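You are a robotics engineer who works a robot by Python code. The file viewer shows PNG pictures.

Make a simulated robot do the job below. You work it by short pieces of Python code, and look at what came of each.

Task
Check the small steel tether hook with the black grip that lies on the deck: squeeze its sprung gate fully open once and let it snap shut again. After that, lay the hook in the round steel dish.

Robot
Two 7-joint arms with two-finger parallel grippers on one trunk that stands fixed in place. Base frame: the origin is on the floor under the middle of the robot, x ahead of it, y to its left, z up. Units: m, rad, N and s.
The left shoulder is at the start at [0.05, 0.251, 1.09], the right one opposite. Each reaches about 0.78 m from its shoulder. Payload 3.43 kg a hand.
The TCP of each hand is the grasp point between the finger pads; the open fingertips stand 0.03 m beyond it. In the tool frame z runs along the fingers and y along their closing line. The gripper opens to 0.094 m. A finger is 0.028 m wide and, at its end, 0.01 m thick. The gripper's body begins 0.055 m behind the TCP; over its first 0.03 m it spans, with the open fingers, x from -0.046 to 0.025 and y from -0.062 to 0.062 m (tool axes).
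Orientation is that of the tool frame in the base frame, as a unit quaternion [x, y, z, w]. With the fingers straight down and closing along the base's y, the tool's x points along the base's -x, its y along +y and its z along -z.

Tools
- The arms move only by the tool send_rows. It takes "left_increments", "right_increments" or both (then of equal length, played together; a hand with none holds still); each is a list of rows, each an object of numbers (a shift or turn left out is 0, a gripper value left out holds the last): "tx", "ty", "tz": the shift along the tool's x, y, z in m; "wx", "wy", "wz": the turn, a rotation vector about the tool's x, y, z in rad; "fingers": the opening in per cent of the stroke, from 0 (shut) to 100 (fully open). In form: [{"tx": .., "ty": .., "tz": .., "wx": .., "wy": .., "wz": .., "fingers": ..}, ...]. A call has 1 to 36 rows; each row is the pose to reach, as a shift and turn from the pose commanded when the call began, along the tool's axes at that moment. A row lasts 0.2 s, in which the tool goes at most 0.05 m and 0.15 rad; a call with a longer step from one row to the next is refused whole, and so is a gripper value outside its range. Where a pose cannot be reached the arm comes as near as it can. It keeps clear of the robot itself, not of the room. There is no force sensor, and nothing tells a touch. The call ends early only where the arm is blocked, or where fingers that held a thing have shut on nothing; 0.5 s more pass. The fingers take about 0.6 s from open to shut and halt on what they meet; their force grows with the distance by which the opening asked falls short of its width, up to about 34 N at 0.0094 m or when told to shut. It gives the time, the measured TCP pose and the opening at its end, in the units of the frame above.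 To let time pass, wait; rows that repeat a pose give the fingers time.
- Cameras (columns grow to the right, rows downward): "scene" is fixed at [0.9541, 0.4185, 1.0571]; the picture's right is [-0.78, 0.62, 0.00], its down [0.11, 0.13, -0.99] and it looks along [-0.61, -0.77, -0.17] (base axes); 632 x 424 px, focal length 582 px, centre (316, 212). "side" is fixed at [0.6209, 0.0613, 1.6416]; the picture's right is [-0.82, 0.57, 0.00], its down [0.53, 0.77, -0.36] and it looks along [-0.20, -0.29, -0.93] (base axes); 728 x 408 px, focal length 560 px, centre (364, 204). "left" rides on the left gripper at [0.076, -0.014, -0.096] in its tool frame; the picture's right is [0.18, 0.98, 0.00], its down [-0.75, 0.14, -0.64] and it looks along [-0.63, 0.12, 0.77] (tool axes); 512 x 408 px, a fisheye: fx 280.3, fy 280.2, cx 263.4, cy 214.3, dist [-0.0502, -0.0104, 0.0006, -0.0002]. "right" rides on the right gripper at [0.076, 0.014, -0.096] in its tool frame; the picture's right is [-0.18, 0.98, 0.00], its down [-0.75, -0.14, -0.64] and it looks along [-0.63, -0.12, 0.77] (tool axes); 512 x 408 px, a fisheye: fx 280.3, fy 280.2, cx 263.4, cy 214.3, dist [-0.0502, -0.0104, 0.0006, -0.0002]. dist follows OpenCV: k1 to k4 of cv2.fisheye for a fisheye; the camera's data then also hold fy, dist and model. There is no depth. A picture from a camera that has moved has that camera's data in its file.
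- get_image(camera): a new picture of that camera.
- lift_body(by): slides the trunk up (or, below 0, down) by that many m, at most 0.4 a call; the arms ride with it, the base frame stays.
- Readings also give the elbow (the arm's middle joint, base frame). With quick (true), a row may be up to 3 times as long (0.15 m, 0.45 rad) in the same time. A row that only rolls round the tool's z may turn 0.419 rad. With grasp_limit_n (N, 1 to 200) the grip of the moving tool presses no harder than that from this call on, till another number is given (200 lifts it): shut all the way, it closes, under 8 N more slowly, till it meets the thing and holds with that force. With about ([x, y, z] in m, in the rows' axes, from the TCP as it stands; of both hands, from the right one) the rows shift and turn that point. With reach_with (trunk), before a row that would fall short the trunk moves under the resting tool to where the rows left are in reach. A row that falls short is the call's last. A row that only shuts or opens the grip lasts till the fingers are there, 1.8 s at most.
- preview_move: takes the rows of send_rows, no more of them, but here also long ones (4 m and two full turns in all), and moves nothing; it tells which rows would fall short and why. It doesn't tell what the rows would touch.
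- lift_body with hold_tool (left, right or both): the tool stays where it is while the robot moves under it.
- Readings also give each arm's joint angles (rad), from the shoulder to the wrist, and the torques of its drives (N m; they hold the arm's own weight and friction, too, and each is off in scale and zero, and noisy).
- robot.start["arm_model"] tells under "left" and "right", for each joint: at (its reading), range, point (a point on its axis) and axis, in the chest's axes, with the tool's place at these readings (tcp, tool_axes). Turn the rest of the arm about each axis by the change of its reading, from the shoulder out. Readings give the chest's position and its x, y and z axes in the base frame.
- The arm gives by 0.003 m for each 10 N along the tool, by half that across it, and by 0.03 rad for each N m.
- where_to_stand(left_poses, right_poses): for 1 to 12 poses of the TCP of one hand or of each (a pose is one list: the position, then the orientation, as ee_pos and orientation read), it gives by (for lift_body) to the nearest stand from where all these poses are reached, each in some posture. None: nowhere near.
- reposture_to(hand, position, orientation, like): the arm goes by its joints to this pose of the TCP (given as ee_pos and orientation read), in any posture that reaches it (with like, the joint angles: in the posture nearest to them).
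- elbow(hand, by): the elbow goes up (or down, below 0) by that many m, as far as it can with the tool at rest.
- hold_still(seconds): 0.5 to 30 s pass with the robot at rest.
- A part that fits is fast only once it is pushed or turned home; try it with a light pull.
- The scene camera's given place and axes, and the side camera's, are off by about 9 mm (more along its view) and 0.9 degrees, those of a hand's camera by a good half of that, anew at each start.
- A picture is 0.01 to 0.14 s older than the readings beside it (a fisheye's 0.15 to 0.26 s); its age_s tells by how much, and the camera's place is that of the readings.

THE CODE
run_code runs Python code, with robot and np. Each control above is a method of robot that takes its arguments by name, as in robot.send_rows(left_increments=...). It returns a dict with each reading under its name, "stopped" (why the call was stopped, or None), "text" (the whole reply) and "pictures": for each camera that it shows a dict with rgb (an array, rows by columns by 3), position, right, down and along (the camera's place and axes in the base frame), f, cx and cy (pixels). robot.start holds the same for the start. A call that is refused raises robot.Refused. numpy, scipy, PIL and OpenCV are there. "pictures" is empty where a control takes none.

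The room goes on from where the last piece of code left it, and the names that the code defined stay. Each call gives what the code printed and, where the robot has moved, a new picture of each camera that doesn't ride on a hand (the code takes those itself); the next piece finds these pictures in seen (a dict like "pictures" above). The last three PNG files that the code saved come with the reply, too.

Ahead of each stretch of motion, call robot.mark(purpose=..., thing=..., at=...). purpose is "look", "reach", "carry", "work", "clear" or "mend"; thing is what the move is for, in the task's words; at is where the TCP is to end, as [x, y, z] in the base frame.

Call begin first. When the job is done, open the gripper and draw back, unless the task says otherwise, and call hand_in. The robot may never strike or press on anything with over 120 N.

Request:
begin()

```text
The code runs in /workdir/runs/start0.
time: 0.0
left_ee_pos: [0.46, 0.0745, 1.0597]
left_orientation: [-0.001, 1.0, 0.0, 0.001]
left_gripper_width: 0.094
left_joint angles: [1.888, 0.302, -1.494, 1.4, -1.295, 1.787, -2.002]
left_joint torques: [13.52, 1.34, 5.52, -2.41, -0.01, 0.3, 0.01]
left_elbow: [0.3284, 0.3245, 1.1855]
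right_ee_pos: [0.444, -0.3383, 0.9921]
right_orientation: [0.0, 1.0, 0.0, 0.0]
right_gripper_width: 0.0939
right_joint angles: [1.342, 0.974, -0.953, 1.712, -1.646, 2.011, -2.459]
right_joint torques: [14.8, 0.9, 5.22, 0.57, 0.02, -0.11, 0.09]
right_elbow: [0.2283, -0.4881, 1.0596]
trunk travel left (down, up): [-0.305, 0.126]
chest position: [-0.0005, -0.0004, 1.0892]
chest axes: [[1.0, -0.0002, 0.0], [0.0002, 1.0, 0.0], [0.0, 0.0, 1.0]]
at 0 s; pictures: scene, side
```

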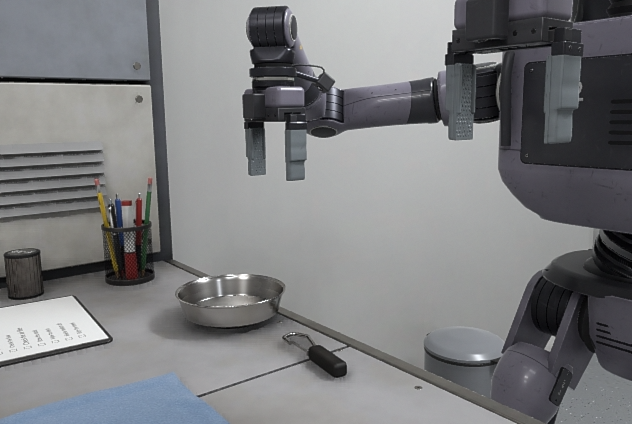

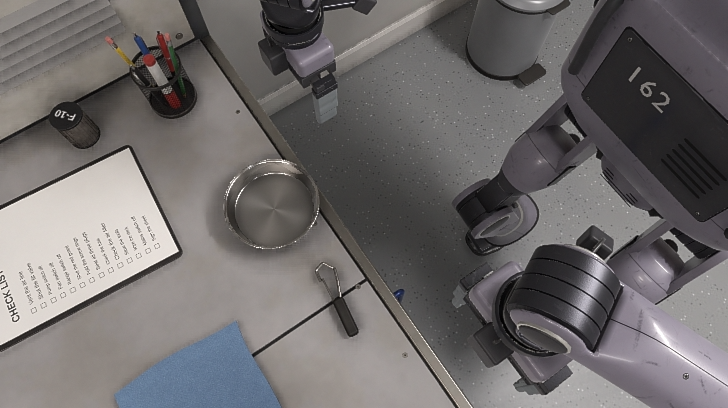

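```python
from PIL import Image
import cv2
print(robot.start.keys())
for k,p in robot.start['pictures'].items():
    print(k,{a:b for a,b in p.items() if a!='rgb'})
def crop(p,x0,y0,x1,y1,s,name):
    im=Image.fromarray(np.array(p['rgb'],dtype=np.uint8)).crop((x0,y0,x1,y1)).resize(((x1-x0)*s,(y1-y0)*s),Image.BICUBIC); im.save(name)
P=robot.start['pictures']
crop(P['side'],290,245,390,345,9,'a.png')
crop(P['scene'],265,315,365,390,9,'b.png')
r=robot.get_image(camera='left'); print(r['text']); L0=r['pictures']['left']
print({a:b for a,b in L0.items() if a!='rgb'})
crop(L0,0,0,512,408,2,'c.png')
print(robot.start['arm_model'])
```

```text
dict_keys(['stopped', 'text', 'time', 'left_ee_pos', 'left_orientation', 'left_gripper_width', 'left_joint angles', 'left_joint torques', 'left_elbow', 'right_ee_pos', 'right_orientation', 'right_gripper_width', 'right_joint angles', 'right_joint torques', 'right_elbow', 'trunk travel left (down, up)', 'chest position', 'chest axes', 'pictures', 'arm_model'])
scene {'position': array([0.9541, 0.4185, 1.0571]), 'right': array([-0.7831,  0.6219,  0.    ]), 'down': array([ 0.1052,  0.1325, -0.9856]), 'along': array([-0.6129, -0.7718, -0.1691]), 'f': 582.5, 'cx': 316.0, 'cy': 212.0, 'age_s': 0.083}
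right {'position': array([ 0.3675, -0.3243,  1.0863]), 'right': array([ 1.851e-01,  9.827e-01, -5.000e-04]), 'down': array([ 0.7539, -0.1417,  0.6416]), 'along': array([ 0.6305, -0.119 , -0.767 ]), 'f': 280.3, 'cx': 263.4, 'cy': 214.3, 'fy': 280.2, 'dist': array([-0.0502, -0.0104,  0.0006, -0.0002]), 'model': 'fisheye', 'age_s': 0.244}
left {'position': array([0.3848, 0.0606, 1.1557]), 'right': array([-0.1837,  0.983 ,  0.0016]), 'down': array([0.7544, 0.1399, 0.6415]), 'along': array([ 0.6303,  0.119 , -0.7671]), 'f': 280.3, 'cx': 263.4, 'cy': 214.3, 'fy': 280.2, 'dist': array([-0.0502, -0.0104,  0.0006, -0.0002]), 'model': 'fisheye', 'age_s': 0.168}
side {'position': array([0.6209, 0.0613, 1.6416]), 'right': array([-0.821 ,  0.5709,  0.    ]), 'down': array([ 0.5334,  0.7671, -0.3565]), 'along': array([-0.2035, -0.2927, -0.9343]), 'f': 560.5, 'cx': 364.0, 'cy': 204.0, 'age_s': 0.08}
taken
{'position': array([0.3848, 0.0606, 1.1557]), 'right': array([-0.1837,  0.983 ,  0.0016]), 'down': array([0.7544, 0.1399, 0.6415]), 'along': array([ 0.6303,  0.119 , -0.7671]), 'f': 280.3, 'cx': 263.4, 'cy': 214.3, 'fy': 280.2, 'dist': array([-0.0502, -0.0104,  0.0006, -0.0002]), 'model': 'fisheye', 'age_s': 0.168}
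{'left': {'at': [1.88914, 0.30212, -1.494, 1.39958, -1.29469, 1.78669, -2.00224], 'range': [[-1.15192, 2.96706], [-0.40143, 2.56563], [-2.56563, 2.56563], [0.03491, 2.51327], [-2.86234, 2.86234], [-2.00713, 2.00713], [-3.00197, 3.00197]], 'point': [[0.05, 0.1867, 0.0], [0.05, 0.2511, 0.0], [0.131, 0.2777, 0.0267], [0.325, 0.3206, 0.0923], [0.3796, 0.248, 0.1173], [0.4596, 0.0742, 0.1593], [0.4596, 0.0742, 0.1043]], 'axis': [[0.0, -1.0, 0.0], [-0.3131, 0.0, 0.9497], [-0.9067, -0.2975, -0.2989], [0.3338, -0.0733, -0.9398], [-0.4084, 0.8873, -0.2143], [0.9084, 0.4181, -0.0001], [0.0001, 0.0, 1.0]], 'slides': [False, False, False, False, False, False, False], 'tcp': [0.4596, 0.0742, -0.0307], 'tool_axes': [[-1.0, 0.0001, 0.0001], [0.0001, 1.0, 0.0], [-0.0001, 0.0, -1.0]]}, 'right': {'at': [1.34181, 0.97459, -0.95278, 1.71304, -1.64602, 2.00992, -2.45987], 'range': [[-1.15192, 2.96706], [-0.40143, 2.56563], [-2.56563, 2.56563], [0.03491, 2.51327], [-2.86234, 2.86234], [-2.00713, 2.00713], [-3.00197, 3.00197]], 'point': [[0.05, -0.1867, 0.0], [0.05, -0.2511, 0.0], [0.0988, -0.325, -0.0114], [0.2285, -0.4882, -0.0297], [0.3063, -0.4508, 0.0081], [0.444, -0.3391, 0.0913], [0.444, -0.3391, 0.0363]], 'axis': [[0.0, -1.0, 0.0], [-0.227, 0.0, -0.9739], [0.5468, -0.8275, -0.1275], [-0.2819, -0.3253, 0.9026], [0.7029, 0.5703, 0.425], [-0.63, 0.7766, -0.0002], [0.0, -0.0003, -1.0]], 'slides': [False, False, False, False, False, False, False], 'tcp': [0.444, -0.3391, -0.0987], 'tool_axes': [[-1.0, 0.0002, 0.0], [0.0002, 1.0, -0.0003], [0.0, -0.0003, -1.0]]}}
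at 0 s; pictures: a.png, b.png, c.png
```

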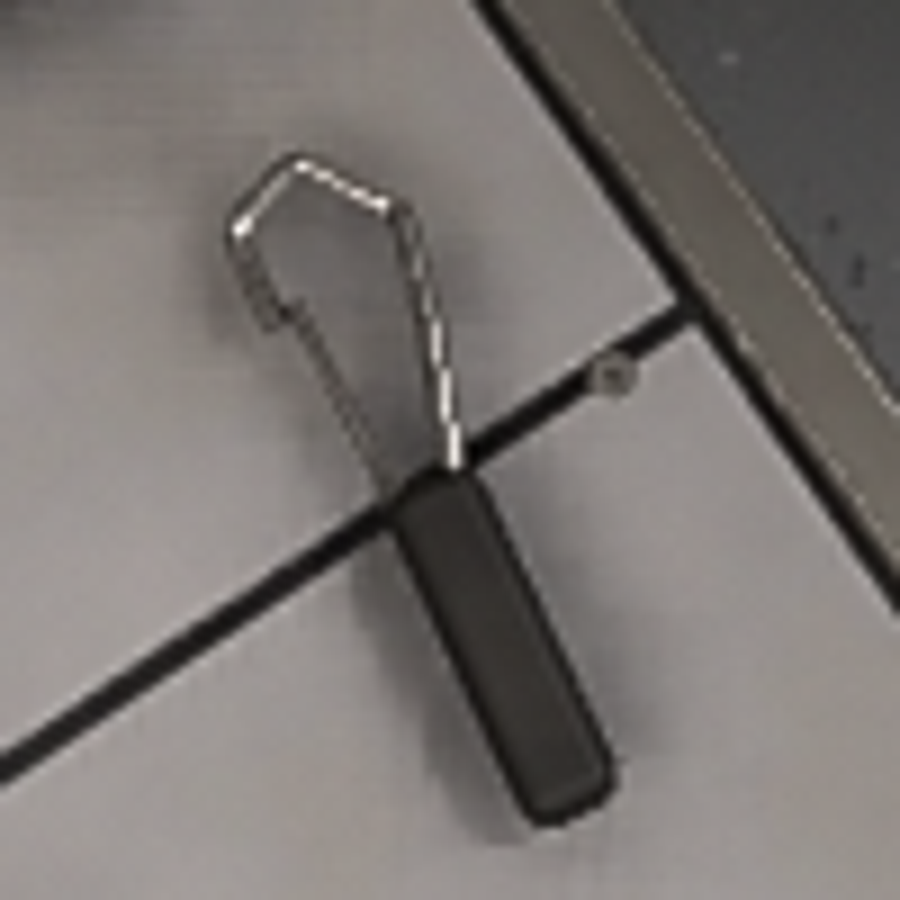

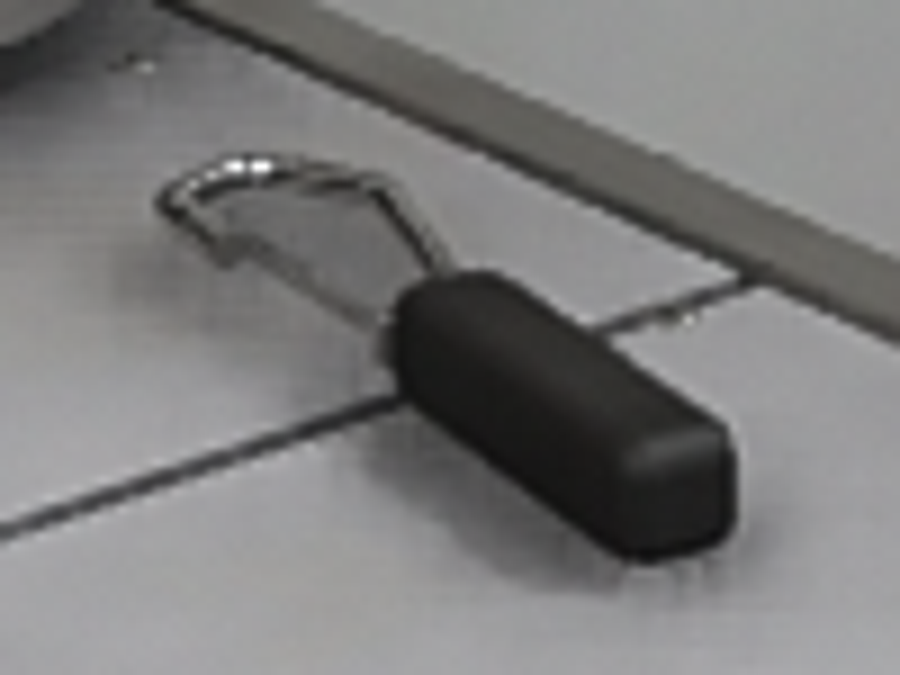

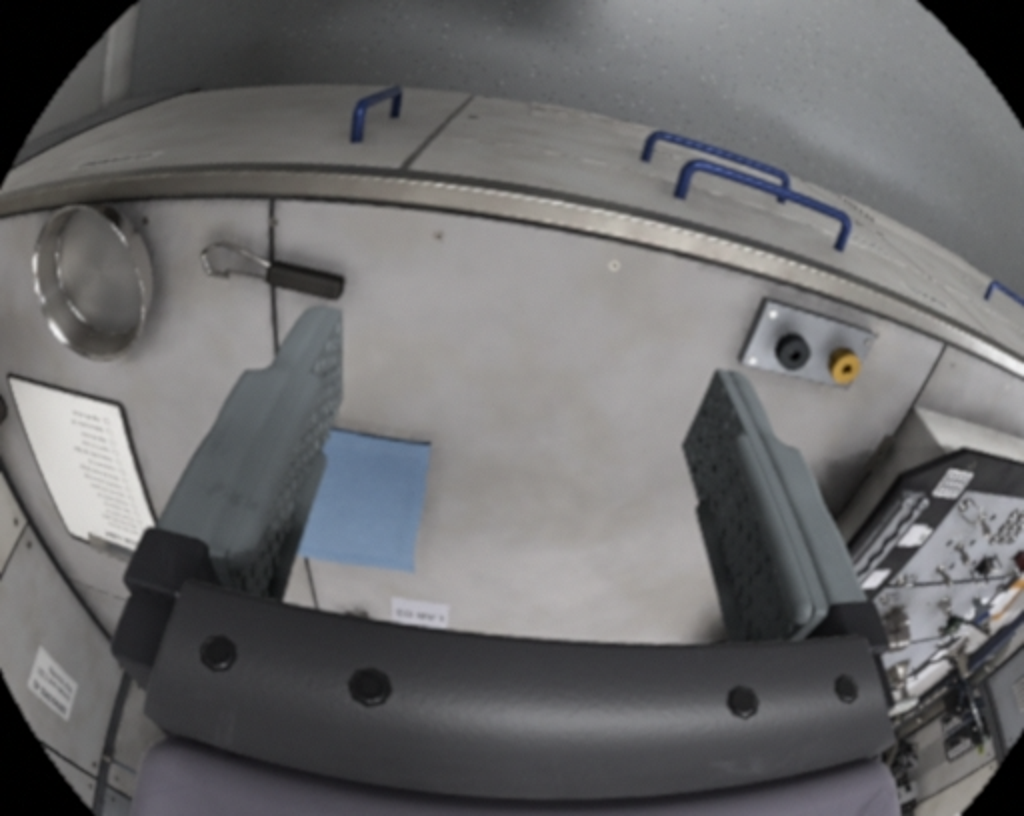

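```python
R0=P['right']
crop(R0,0,0,512,408,2,'a.png')
crop(L0,90,105,190,165,9,'b.png')
def ray(p,u,v):
    if p.get('model')=='fisheye':
        K=np.array([[p['f'],0,p['cx']],[0,p['fy'],p['cy']],[0,0,1]])
        x,y=cv2.fisheye.undistortPoints(np.array([[[u,v]]],float),K,np.array(p['dist']))[0,0]
    else:
        x,y=(u-p['cx'])/p['f'],(v-p['cy'])/p['f']
    d=x*np.array(p['right'])+y*np.array(p['down'])+np.array(p['along'])
    return np.array(p['position']),d/np.linalg.norm(d)
def proj(p,X):
    d=np.array(X)-p['position']; c=np.array([d@p['right'],d@p['down'],d@p['along']])
    if p.get('model')=='fisheye':
        r=np.hypot(c[0],c[1]); th=np.arctan2(r,c[2]); k=p['dist']
        td=th*(1+k[0]*th**2+k[1]*th**4+k[2]*th**6+k[3]*th**8)
        return np.array([p['cx']+p['f']*td*c[0]/r,p['cy']+p['fy']*td*c[1]/r])
    return np.array([p['cx']+p['f']*c[0]/c[2],p['cy']+p['f']*c[1]/c[2]])
def tri(*obs):
    A=np.zeros((3,3));b=np.zeros(3);rs=[ray(*o) for o in obs]
    for o,d in rs:
        M=np.eye(3)-np.outer(d,d);A+=M;b+=M@o
    X=np.linalg.solve(A,b)
    return X.round(4),[round(float(np.linalg.norm(np.cross(X-o,d))),4) for o,d in rs]
def onz(p,u,v,z):
    o,d=ray(p,u,v); return (o+d*(z-o[2])/d[2]).round(4)
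S=P['side'];C=P['scene']
print('screw',tri((S,404.5,355),(C,418.5,387.5),(L0,219,117.5)))
print('seam end',tri((S,366,280),(C,349,346),(L0,136,100)))
print('grip end',tri((S,290+570/9,245+790/9),(C,265+675/9,315+445/9),(L0,170,143)))
print('apex',tri((S,290+298/9,245+162/9),(C,265+240/9,315+165/9),(L0,101,128)))
```

```text
screw (array([0.5219, 0.0289, 0.7765]), [0.0053, 0.0123, 0.0093])
seam end (array([ 0.5043, -0.099 ,  0.7776]), [0.004, 0.0122, 0.0102])
grip end (array([ 0.5668, -0.0408,  0.7902]), [0.0046, 0.0099, 0.0075])
apex (array([ 0.5471, -0.1581,  0.7885]), [0.0043, 0.0123, 0.0118])
at 0 s; pictures: a.png, b.png
```

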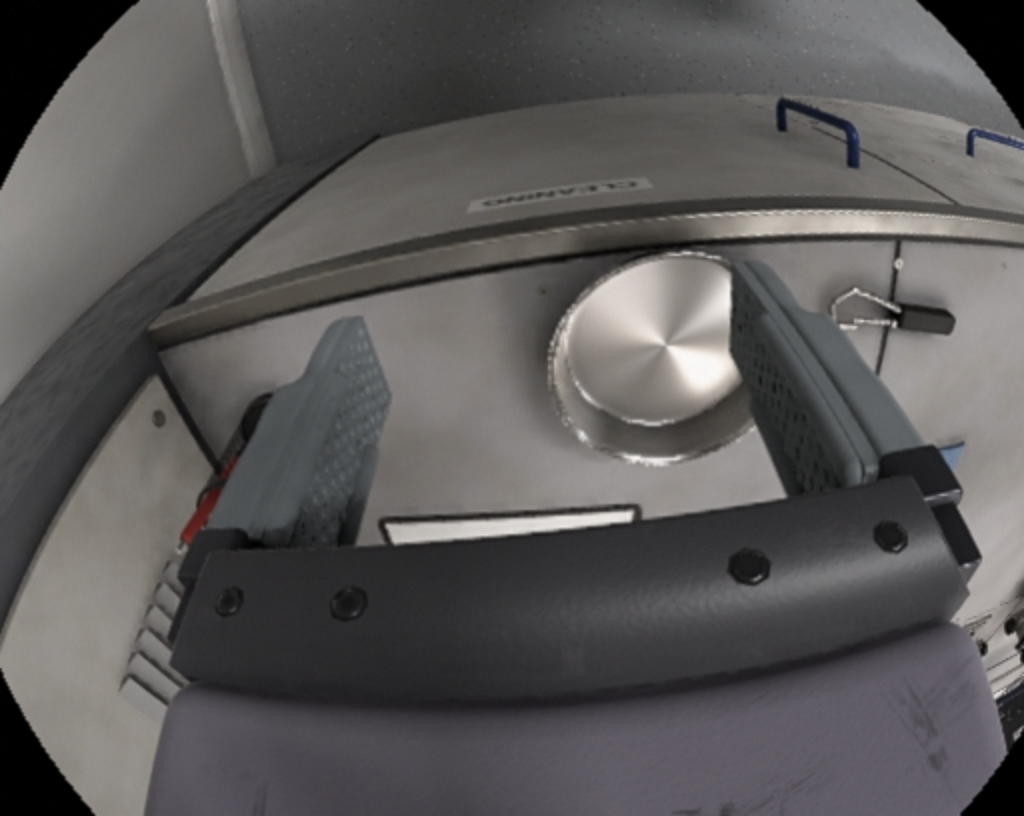

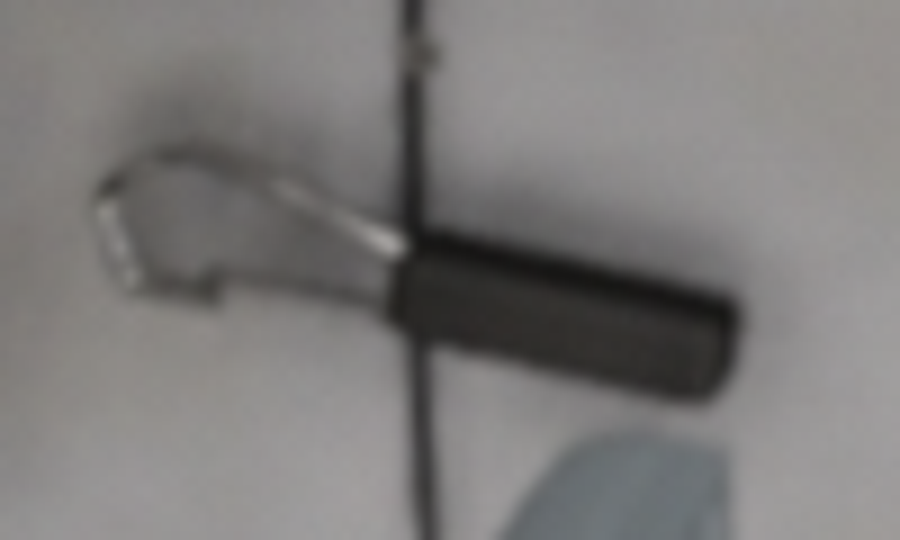

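```python
crop(C,430,30,600,160,6,'a.png')
crop(C,230,100,330,195,9,'b.png')
crop(R0,400,115,490,185,11,'c.png')
```

```text
at 0 s; pictures: a.png, b.png, c.png
```

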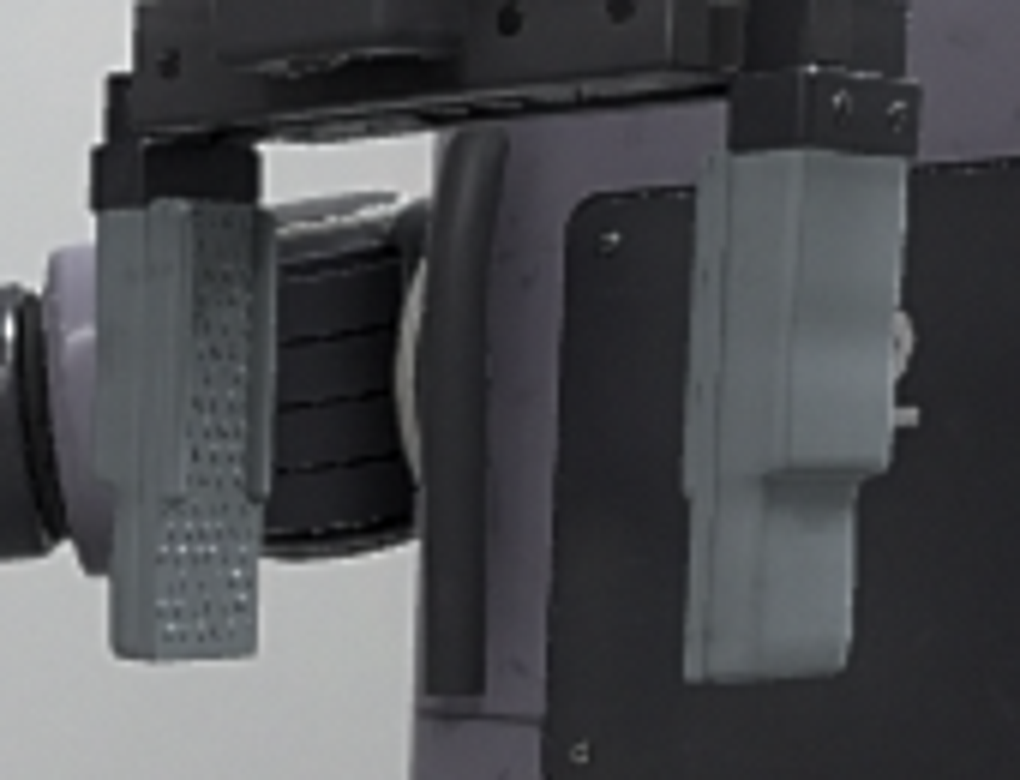

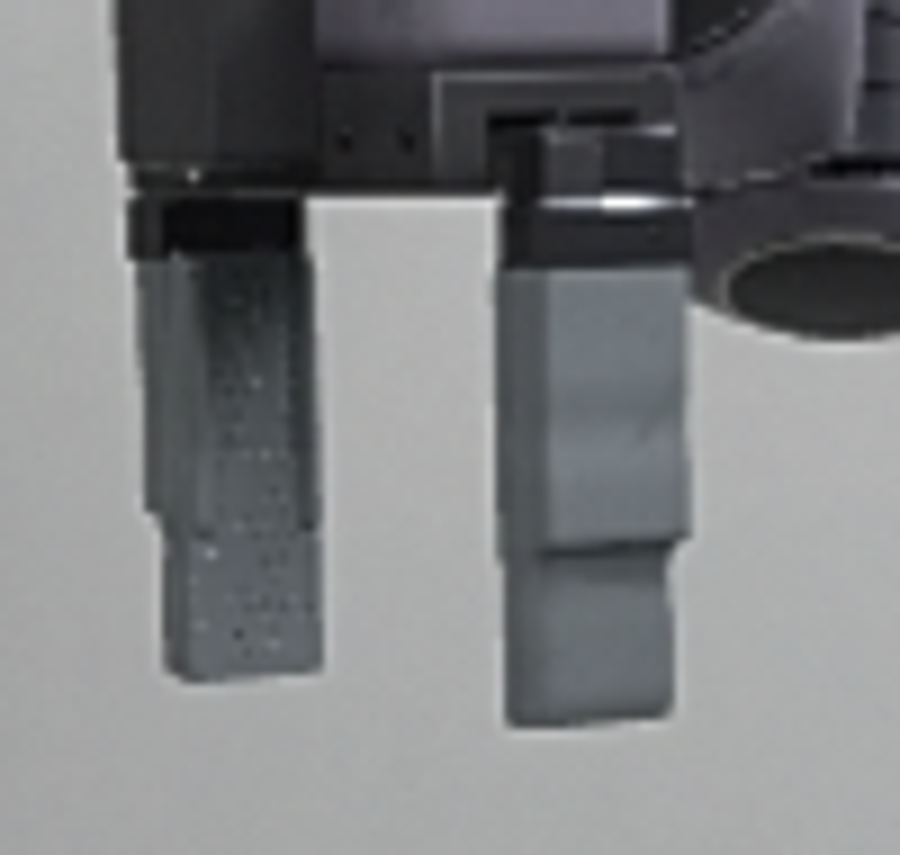

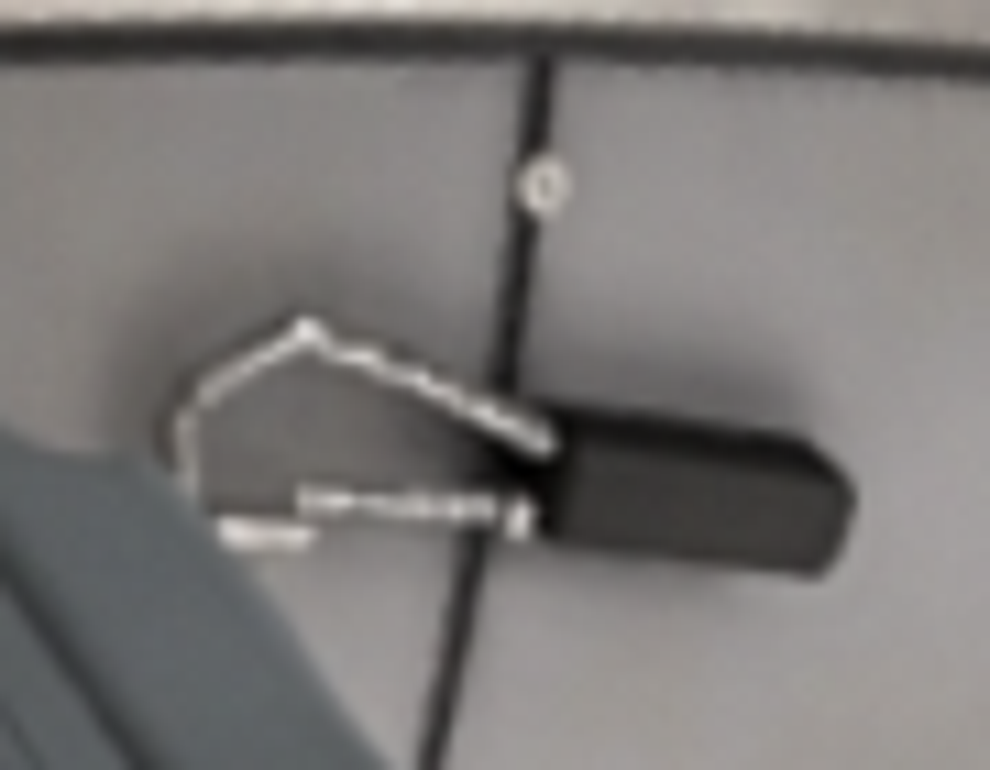

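```python
from scipy.spatial.transform import Rotation as Rot
from scipy.optimize import least_squares
st=robot.start
def pose(r,h): return np.array(r[h+'_ee_pos']),Rot.from_quat(r[h+'_orientation']).as_matrix()
for h,pic in (('left',L0),('right',R0)):
    p,Rm=pose(st,h)
    for y in (-.047,.047):
        for x in (.014,-.014):
            X=p+Rm@np.array([x,y,.03])
            print(h,x,y,(proj(pic,X)*2).round(0),proj(C,X).round(1),proj(S,X).round(1))
crop(R0,150,110,410,240,4,'a.png')
crop(L0,130,130,390,260,4,'b.png')
crop(S,200,60,420,380,4,'c.png')
```

```text
left 0.014 -0.047 [352. 273.] [461.8 138.2] [476.8 293.9]
left -0.014 -0.047 [350. 364.] [444.7 138.9] [456.8 308.5]
left 0.014 0.047 [707. 331.] [543.7 141.7] [533.2 366.5]
left -0.014 0.047 [674. 412.] [527.  142.6] [512.8 382.5]
right 0.014 -0.047 [346. 339.] [261.6 170.6] [295.6  63.1]
right -0.014 -0.047 [379. 419.] [247.  171.7] [278.9  72.6]
right 0.014 0.047 [703. 280.] [295.6 175.4] [331.8 110.2]
right -0.014 0.047 [705. 370.] [280.5 176.7] [314.9 120.3]
at 0 s; pictures: a.png, b.png, c.png
```

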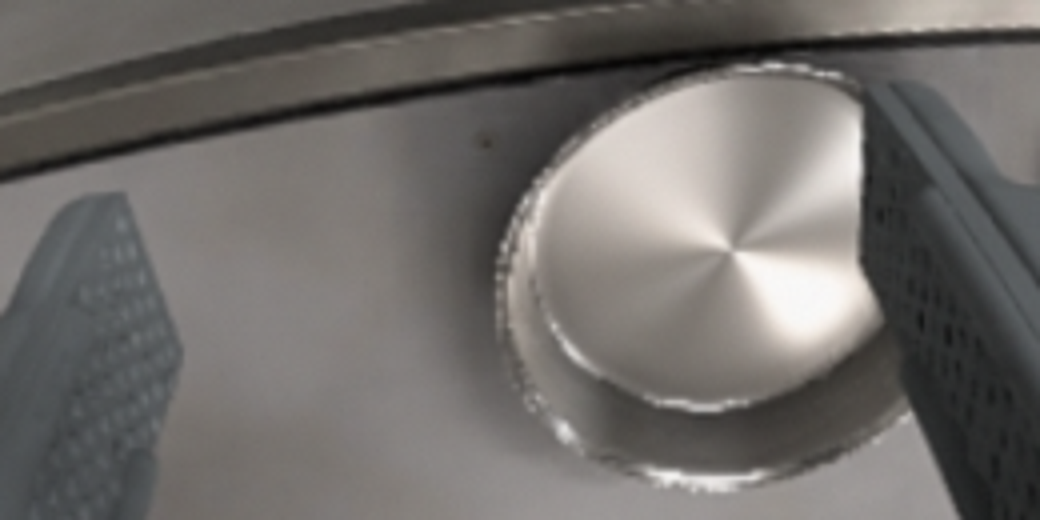

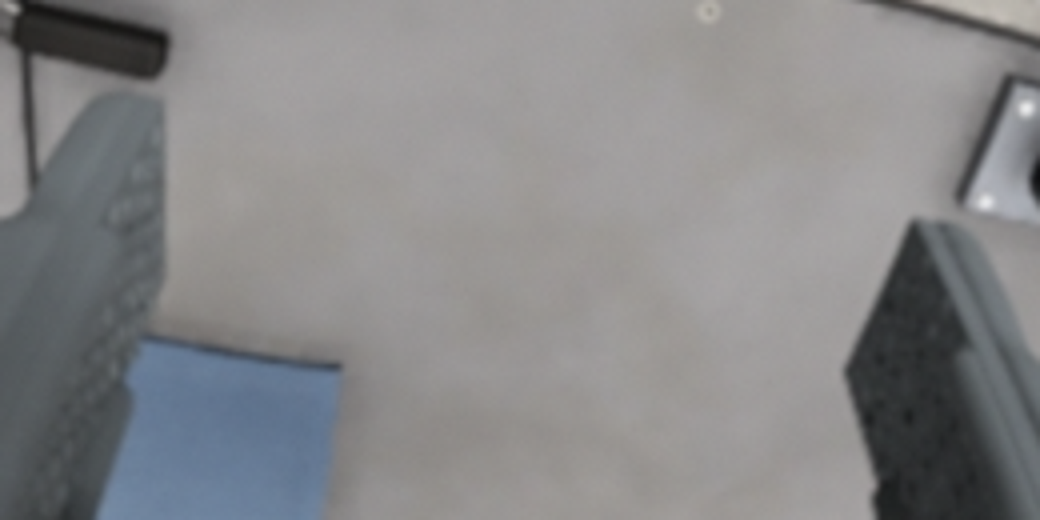

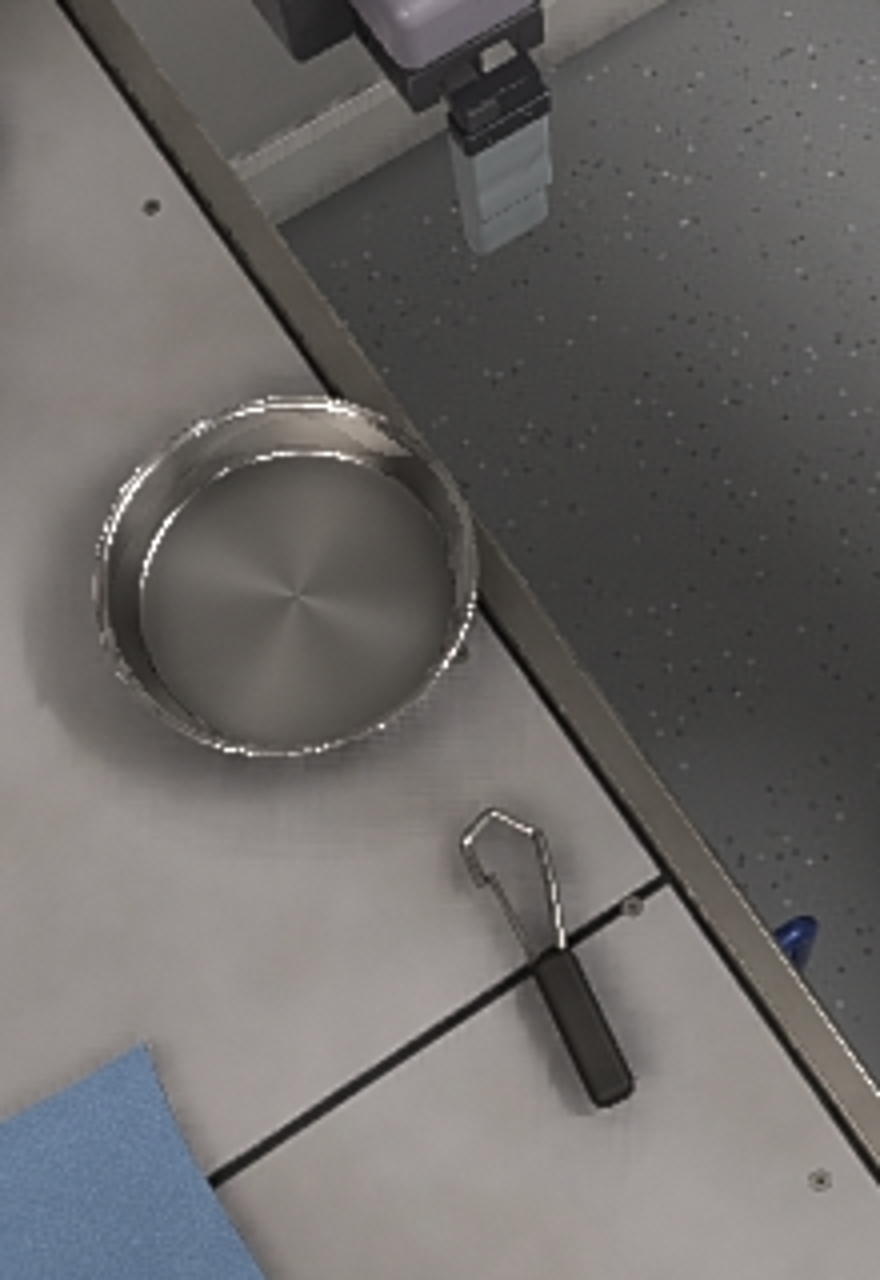

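```python
# views: name -> (camera name, picture, hand rotation or None)
def mkview(cam,pic,r=None):
    return (cam,pic)
views={'S':('side',S),'C':('scene',C),'L0':('left',L0),'R0':('right',R0)}
cams=['side','scene','left','right']
def corr(pic,d):
    q=dict(pic); M=np.array([pic['right'],pic['down'],pic['along']]).T
    q['position']=np.array(pic['position'])+M@d[:3]
    M2=M@Rot.from_rotvec(d[3:]).as_matrix()
    q['right'],q['down'],q['along']=M2.T
    return q
def tp(r,h,x,y,z=.03):
    p,Rm=pose(r,h); return p+Rm@np.array([x,y,z])
w=.0135
known=[('R0',tp(st,'right',w,-.047),(181,158.25)),('R0',tp(st,'right',-w,-.047),(196,198)),('R0',tp(st,'right',w,.047),(366,130.5)),('R0',tp(st,'right',-w,.047),(365,175.5)),
('L0',tp(st,'left',w,-.047),(170.75,154.5)),('L0',tp(st,'left',-w,-.047),(171.75,199.5)),('L0',tp(st,'left',w,.047),(358.75,185)),('L0',tp(st,'left',-w,.047),(341.25,223)),
('C',tp(st,'left',-w,-.047),(430+157/6,30+660/6)),('C',tp(st,'left',w,-.047),(430+257/6,30+655/6)),('C',tp(st,'left',-w,.047),(430+685/6,30+682/6)),('C',tp(st,'left',w,.056),(430+850/6,30+677/6)),
('C',tp(st,'right',-w,-.047),(230+188/9,100+683/9)),('C',tp(st,'right',w,-.047),(230+323/9,100+672/9)),('C',tp(st,'right',-w,.047),(230+505/9,100+724/9)),('C',tp(st,'right',w,.056),(230+675/9,100+715/9)),
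('S',tp(st,'right',-w,.056),(320.75,123.75)),('S',tp(st,'right',w,.056),(337,114.25))]
pts={'A':(0.0005,{'S':(405,355.25),'C':(418.5,387.5),'L0':(219.5,117.75),'R0':(502,132.5)}),
'B':(0.0005,{'S':(358,286.5),'C':(340,350.3),'L0':(136.7,111.1),'R0':(449.5,132)}),
'Cc':(0.0005,{'S':(237.9,111.75),'R0':(271.5,145.25)}),
'D':(0.0005,{'S':(315,223.5),'L0':(72,110.5),'C':(280.3,322.2)}),
'dish':(None,{'S':(274.25,209.5),'R0':(333.25,173)}),
'cloth':(None,{'S':(236.75,320.75),'C':(174,372),'R0':(481.5,221)}),
'spinetop':(None,{'S':(290+400/9,245+210/9),'C':(265+378/9,315+183/9),'R0':(400+305/11,115+330/11),'L0':(90+180/9,105+155/9)}),
'nose':(None,{'S':(290+278/9,245+325/9),'C':(265+228/9,315+262/9),'R0':(400+310/11,115+538/11),'L0':(90+215/9,105+295/9)}),
'apex':(None,{'S':(290+298/9,245+162/9),'R0':(400+190/11,115+410/11),'L0':(90+105/9,105+195/9)}),
'spinebase':(None,{'S':(290+457/9,245+468/9),'R0':(400+548/11,115+443/11),'L0':(90+402/9,105+247/9)}),
}
def bundle():
    names=list(pts)
    X0=[tri(*[(views[v][1],*uv) for v,uv in pts[n][1].items()])[0] for n in names]
    x0=np.r_[np.zeros(24),0.777,np.ravel(X0)]
    def res(x,show=False):
        D={c:x[6*i:6*i+6] for i,c in enumerate(cams)}
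        V={k:corr(p,D[c]) for k,(c,p) in views.items()}
        out=[]
        for c in cams:
            s=1 if c in('side','scene') else .6
            out+=list(D[c]/(s*np.array([.007,.007,.012,.011,.011,.011])))
        for v,X,uv in known:
            e=proj(V[v],X)-uv; out+=list(e/1.0)
            if show: print('k',v,e.round(1),end='; ')
        for i,n in enumerate(names):
            X=x[25+3*i:28+3*i]
            if pts[n][0] is not None: out.append((X[2]-x[24]-pts[n][0])/.0003)
            if show: print('\n',n,X.round(4),end=' ')
            for v,uv in pts[n][1].items():
                e=proj(V[v],X)-uv; out+=list(e/.7)
                if show: print(v,e.round(1),end=' ')
        return np.array(out)
    s=least_squares(res,x0,x_scale=.01,loss='soft_l1',f_scale=2); res(s.x,True)
    cov=np.linalg.inv(s.jac.T@s.jac)
    print('\ndeck',s.x[24],np.sqrt(cov[24,24]))
    D={c:s.x[6*i:6*i+6] for i,c in enumerate(cams)}
    for c in cams: print(c,D[c].round(4))
    return D,s.x[24],{n:s.x[25+3*i:28+3*i] for i,n in enumerate(names)}
D,zd,X=bundle()
```

```text
k R0 [ 0.8 -0.4]; k R0 [1.1 0.8]; k R0 [-1.   0.1]; k R0 [-0.6  0.1]; k L0 [0.3 0.3]; k L0 [-0.3  0. ]; k L0 [-0.  -0.8]; k L0 [-0.1  0.2]; k C [0.5 0.2]; k C [0.9 0.1]; k C [ 0.3 -0.4]; k C [-0.8 -0.4]; k C [ 0.7 -0. ]; k C [ 0.2 -0.1]; k C [-0.2  0.3]; k C [-0.4  0.4]; k S [-0.3 -1.3]; k S [ 0.1 -1.6]; 
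 A [0.5203 0.0258 0.783 ] S [-0.1 -0.4] C [0.1 0.3] L0 [0.1 0.3] R0 [ 0.2 -0.2] 
 B [ 0.5207 -0.0979  0.7829] S [0.  0.1] C [-0.7 -0.2] L0 [-0.1 -0.2] R0 [ 0.9 -0.3] 
 Cc [ 0.5187 -0.3515  0.783 ] S [36.2 49.5] R0 [-2.3  0.7] 
 D [ 0.5207 -0.2211  0.783 ] S [0.1 0. ] L0 [ 0.5 -0.3] C [-0.4 -0.5] 
 dish [ 0.5639 -0.2766  0.7903] S [-0.8 -0.3] R0 [ 0.4 -0.5] 
 cloth [ 0.7008 -0.1549  0.7879] S [0.5 0.6] C [1.1 0.2] R0 [-77.6  13.4] 
 spinetop [ 0.536  -0.1409  0.7915] S [-0.2 -0.2] C [-0.3  0.4] R0 [0.8 0.3] L0 [-0.3 -0.8] 
 nose [ 0.5645 -0.1358  0.79  ] S [-0.3  0.1] C [-0.3 -0.2] R0 [ 0.3 -1.1] L0 [0.1 0.3] 
 apex [ 0.5459 -0.1576  0.7903] S [-0.1  0. ] R0 [ 0.1 -0.2] L0 [-0.1  0.1] 
 spinebase [ 0.5528 -0.0983  0.791 ] S [-0.4 -0. ] R0 [ 0.3 -0.9] L0 [-0.1  0.4] 
deck 0.7824966966494507 0.0013532073158844468
side [-0.0048 -0.0111  0.0064 -0.0164  0.0043 -0.0131]
scene [ 0.0005 -0.0037  0.0253  0.0038 -0.0117  0.0095]
left [-0.0005 -0.0105  0.0068 -0.0002  0.0006  0.0019]
right [-0.0066  0.0054  0.0044  0.0013  0.0058 -0.0102]
at 0 s; pictures: none, as the robot has not moved
```

```python
del pts['Cc']; del pts['cloth'][1]['R0']
D,zd,X=bundle()
V={k:corr(p,D[c]) for k,(c,p) in views.items()}
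# dish rim fit (outer edge)
rimS=[(200+u/4,60+v/4) for u,v in [(300,396),(195,424),(120,495),(94,590),(118,678),(190,738),(280,757),(385,728),(455,660),(479,570),(445,470),(375,412)]]
rimR=[(150+u/4,110+v/4) for u,v in [(770,60),(620,100),(530,185),(495,290),(525,405),(600,468),(710,492),(850,462)]]
rimC=[(175,294),(285,287),(232,273.5)]
def f(x):
    return [np.linalg.norm(onz_(V[k],u,v,x[2])[:2]-x[:2])-x[3] for k,l in (('S',rimS),('R0',rimR),('C',rimC)) for u,v in l]
def onz_(p,u,v,z):
    o,d=ray(p,u,v); return o+d*(z-o[2])/d[2]
s=least_squares(f,[.564,-.277,.82,.075]); print('rim',s.x.round(4),np.round(s.fun,4))
flS=[(200+u/4,60+v/4) for u,v in [(305,453),(200,487),(150,555),(141,610),(175,695),(420,505),(452,590)]]
flR=[(150+u/4,110+v/4) for u,v in [(705,406),(570,352),(532,260),(790,390),(870,335)]]
s2=least_squares(lambda x:[np.linalg.norm(onz_(V[k],u,v,x[2])[:2]-x[:2])-x[3] for k,l in (('S',flS),('R0',flR)) for u,v in l],[.564,-.277,.79,.06]); print('floor',s2.x.round(4),np.round(s2.fun,4))
for n,(u,v) in dict(apex=(298,162),corner=(238,232),noseend=(283,335),gatetip=(287,300),gatebase=(388,497),sptop=(400,210),spbase=(457,468),g1=(478,465),g2=(390,507),g3=(625,790),g4=(538,833)).items():
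    print(n,onz(V['S'],290+u/9,245+v/9,zd+.009))
crop(C,230,0,345,130,7,'a.png')
crop(S,440,230,640,408,5,'b.png')
```

```text
k R0 [-0.  -0.5]; k R0 [0.4 1. ]; k R0 [-0.5 -0.1]; k R0 [-0.1  0.2]; k L0 [0.4 0.4]; k L0 [-0.2  0. ]; k L0 [-0.1 -0.9]; k L0 [-0.   0.2]; k C [0.6 0.4]; k C [0.9 0.2]; k C [ 0.1 -0.3]; k C [-1.2 -0.5]; k C [0.8 0. ]; k C [ 0.1 -0.1]; k C [-0.   0.3]; k C [-0.4  0.3]; k S [-0.2 -0.1]; k S [-0.  -0.3]; 
 A [0.5211 0.0248 0.7814] S [-0.  -0.6] C [0.2 0.3] L0 [0.  0.4] R0 [0.1 0.1] 
 B [ 0.5211 -0.0995  0.7814] S [0.1 0.2] C [-0.5 -0. ] L0 [-0.  -0.2] R0 [ 0.3 -0.2] 
 D [ 0.5206 -0.2242  0.7814] S [0.1 0.2] L0 [ 0.3 -0.5] C [-0.5 -0.4] 
 dish [ 0.5631 -0.2782  0.7917] S [0.2 0.1] R0 [-0.1  0.1] 
 cloth [ 0.7028 -0.159   0.7873] S [-0.3  0. ] C [0.2 0. ] 
 spinetop [ 0.5364 -0.1426  0.7906] S [-0. -0.] C [0.  0.2] R0 [0.2 0.6] L0 [-0.2 -0.7] 
 nose [ 0.565  -0.1376  0.7891] S [-0.2  0.2] C [ 0.  -0.3] R0 [-0.2 -0.6] L0 [0.1 0.4] 
 apex [ 0.5459 -0.1592  0.7901] S [0.4 0.2] R0 [-0.2  0.1] L0 [-0.2  0.1] 
 spinebase [ 0.5531 -0.0997  0.7901] S [-0.1 -0. ] R0 [ 0.1 -0.5] L0 [-0.1  0.4] 
deck 0.7809110025683765 0.0013471949391190697
side [-0.001  -0.0011  0.     -0.003  -0.0008 -0.0076]
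scene [-0.0031 -0.0058  0.0221  0.0009 -0.0078  0.0144]
left [ 0.     -0.0105  0.0066  0.0001 -0.0027  0.0018]
right [-0.0061  0.0054  0.0055  0.0031  0.0034 -0.0112]
rim [ 0.5621 -0.2779  0.8237  0.0754] [-0.0008 -0.001  -0.0002  0.0001  0.0015  0.0009  0.0007  0.0009  0.0007
 -0.0008 -0.0021 -0.0011  0.0015  0.002   0.0015  0.0002 -0.0002 -0.0008
 -0.0019 -0.0007 -0.     -0.0025  0.0021]
floor [ 0.5626 -0.2795  0.7922  0.0625] [ 0.      0.001   0.0005  0.0002  0.0001 -0.0002  0.0001 -0.0007 -0.0006
 -0.0007 -0.0002  0.0003]
apex [ 0.5462 -0.1598  0.7899]
corner [ 0.5616 -0.1552  0.7899]
noseend [ 0.5649 -0.1356  0.7899]
gatetip [ 0.5611 -0.1404  0.7899]
gatebase [ 0.5654 -0.1021  0.7899]
sptop [ 0.5363 -0.1426  0.7899]
spbase [ 0.553  -0.0996  0.7899]
g1 [ 0.5498 -0.0981  0.7899]
g2 [ 0.566  -0.1005  0.7899]
g3 [ 0.5597 -0.039   0.7899]
g4 [ 0.5755 -0.0414  0.7899]
at 0 s; pictures: a.png, b.png
```

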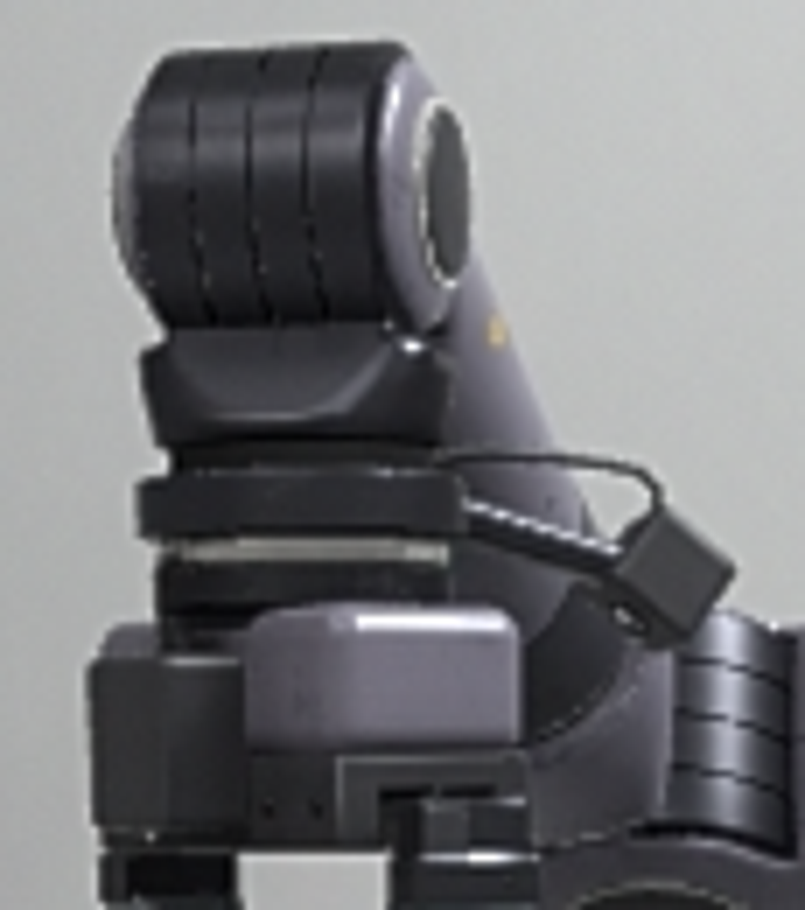

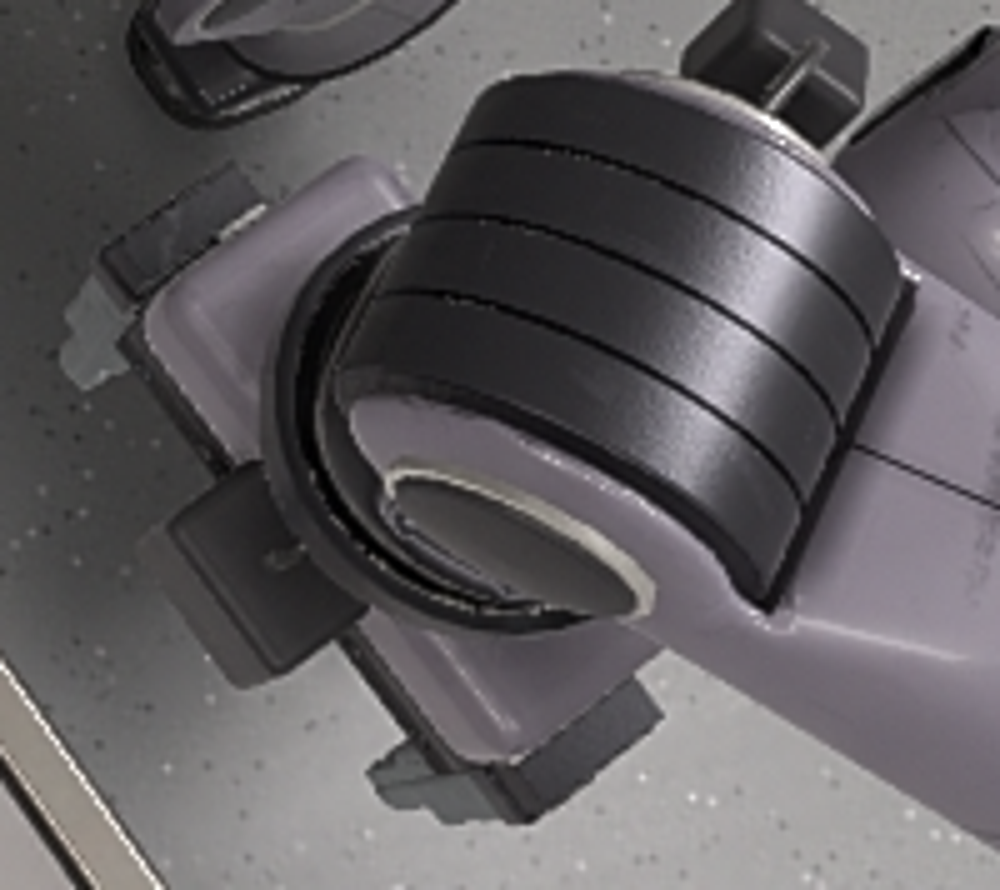

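```python
ez=np.array([0,0,1.])
def toolR(u,tilt):
    t=np.radians(tilt); z=-np.cos(t)*ez-np.sin(t)*u; x=-np.cos(t)*u+np.sin(t)*ez
    return np.array([x,np.cross(z,x),z]).T
def rows_from(p0,R0_,path):
    out=[]
    for p,Rm,f in path:
        t=R0_.T@(p-p0); wv=Rot.from_matrix(R0_.T@Rm).as_rotvec()
        d=dict(zip(('tx','ty','tz','wx','wy','wz'),map(float,np.r_[t,wv])))
        if f is not None: d['fingers']=float(f)
        out.append(d)
    return out
def ease(t): return t*t*(3-2*t)
def bez(Pp,s):
    Pp=[np.array(p,float) for p in Pp]
    while len(Pp)>1: Pp=[a*(1-s)+b*s for a,b in zip(Pp,Pp[1:])]
    return Pp[0]
def slerp(A,B,s): return A@Rot.from_rotvec(s*Rot.from_matrix(A.T@B).as_rotvec()).as_matrix()
def mkpath(ctrl,A,B,n,f0=None,f1=None):
    return [(bez(ctrl,ease(i/n)),slerp(A,B,ease(i/n)),None if f1 is None else f0+(f1-f0)*i/n) for i in range(1,n+1)]
sb=np.array([.553,-.0997,zd]); u=np.array([-.0167,-.043,0]); u/=np.linalg.norm(u); nn=np.cross(ez,u)
Rg=toolR(u,35); corner=np.array([-.014,0,.03])
cg=sb+.020*u+.0095*nn+ez*.0015
pg=cg-Rg@corner
pre=pg+ez*.04
p0,Rc=pose(st,'right')
path=mkpath([p0,pre+np.array([-.02,-.04,.11]),pre],Rc,Rg,22)
path=[(p,Rm,45 if i>=10 else None) for i,(p,Rm,f) in enumerate(path)]
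rows=rows_from(p0,Rc,path)
print(nn,pg,pre)
pgrip=np.array([.561,-.08,zd+.033]); pd=np.array([.566,-.258,.826])
print(robot.preview_move(right_increments=rows+rows_from(p0,Rc,[(pg,Rg,None),(pgrip,toolR(np.array([-.16,-.987,0]),0),None),(pgrip+ez*.07,toolR(np.array([-.16,-.987,0]),0),None),(pd,toolR(np.array([-.16,-.987,0]),0),None)]))['text'])
```

```text
[ 0.93216731 -0.36202777  0.        ] [ 0.5525373  -0.12713247  0.81501563] [ 0.5525373  -0.12713247  0.85501563]
every row is in reach
at 0 s; pictures: scene, side
```

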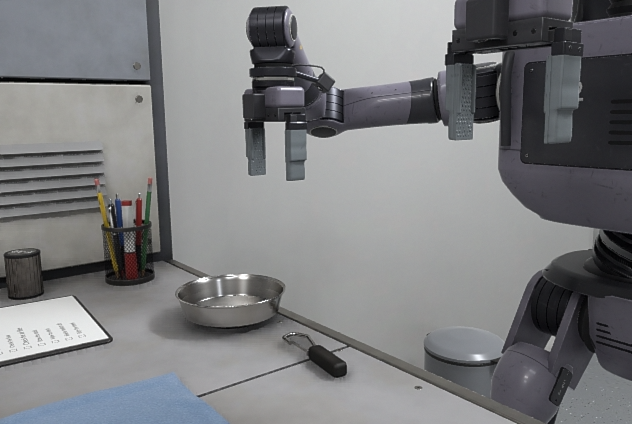

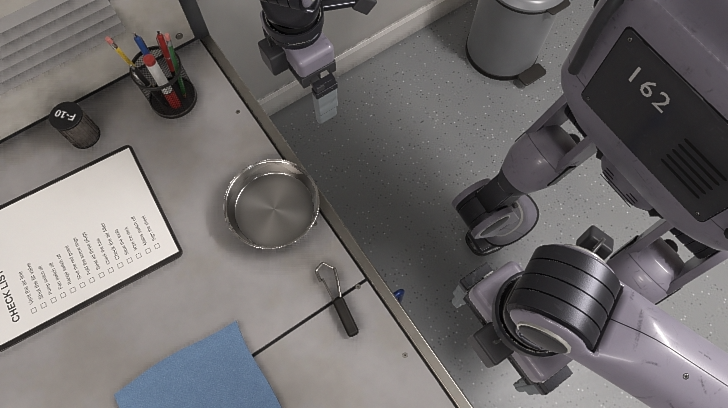

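```python
robot.mark(purpose='reach',thing='sprung gate of the tether hook',at=[float(v) for v in pg])
r1=robot.send_rows(right_increments=rows); print(r1['text'])
R1=robot.get_image(camera='right')['pictures']['right']
L1=robot.get_image(camera='left')['pictures']['left']
C1=robot.get_image(camera='scene')['pictures']['scene']
crop(R1,0,0,512,408,2,'a.png')
crop(C1,230,250,380,390,7,'b.png')
crop(L1,50,70,200,180,7,'c.png')
```

```text
time: 4.7
left_ee_pos: [0.46, 0.0745, 1.0597]
left_orientation: [-0.001, 1.0, 0.0, 0.001]
left_gripper_width: 0.094
left_joint angles: [1.892, 0.3, -1.492, 1.396, -1.293, 1.789, -2.004]
left_joint torques: [13.66, 1.06, 5.59, -2.15, -0.11, 0.42, -0.01]
left_elbow: [0.3282, 0.3177, 1.1802]
right_ee_pos: [0.5536, -0.1288, 0.8546]
right_orientation: [0.788, 0.538, 0.246, -0.17]
right_gripper_width: 0.0428
right_joint angles: [1.199, 0.623, -1.248, 1.415, -1.587, 1.08, -0.531]
right_joint torques: [17.96, 0.15, 5.56, 2.0, 0.21, -0.66, 0.13]
right_elbow: [0.2879, -0.4076, 1.0036]
right joints allow a turn about the tool's z of: [3.491, -2.443]
trunk travel left (down, up): [-0.305, 0.126]
chest position: [-0.0011, -0.0001, 1.0881]
chest axes: [[1.0, 0.0, 0.0], [0.0, 1.0, 0.0], [0.0, 0.0, 1.0]]
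at 5 s; pictures: scene, side, a.png, b.png, c.png
```

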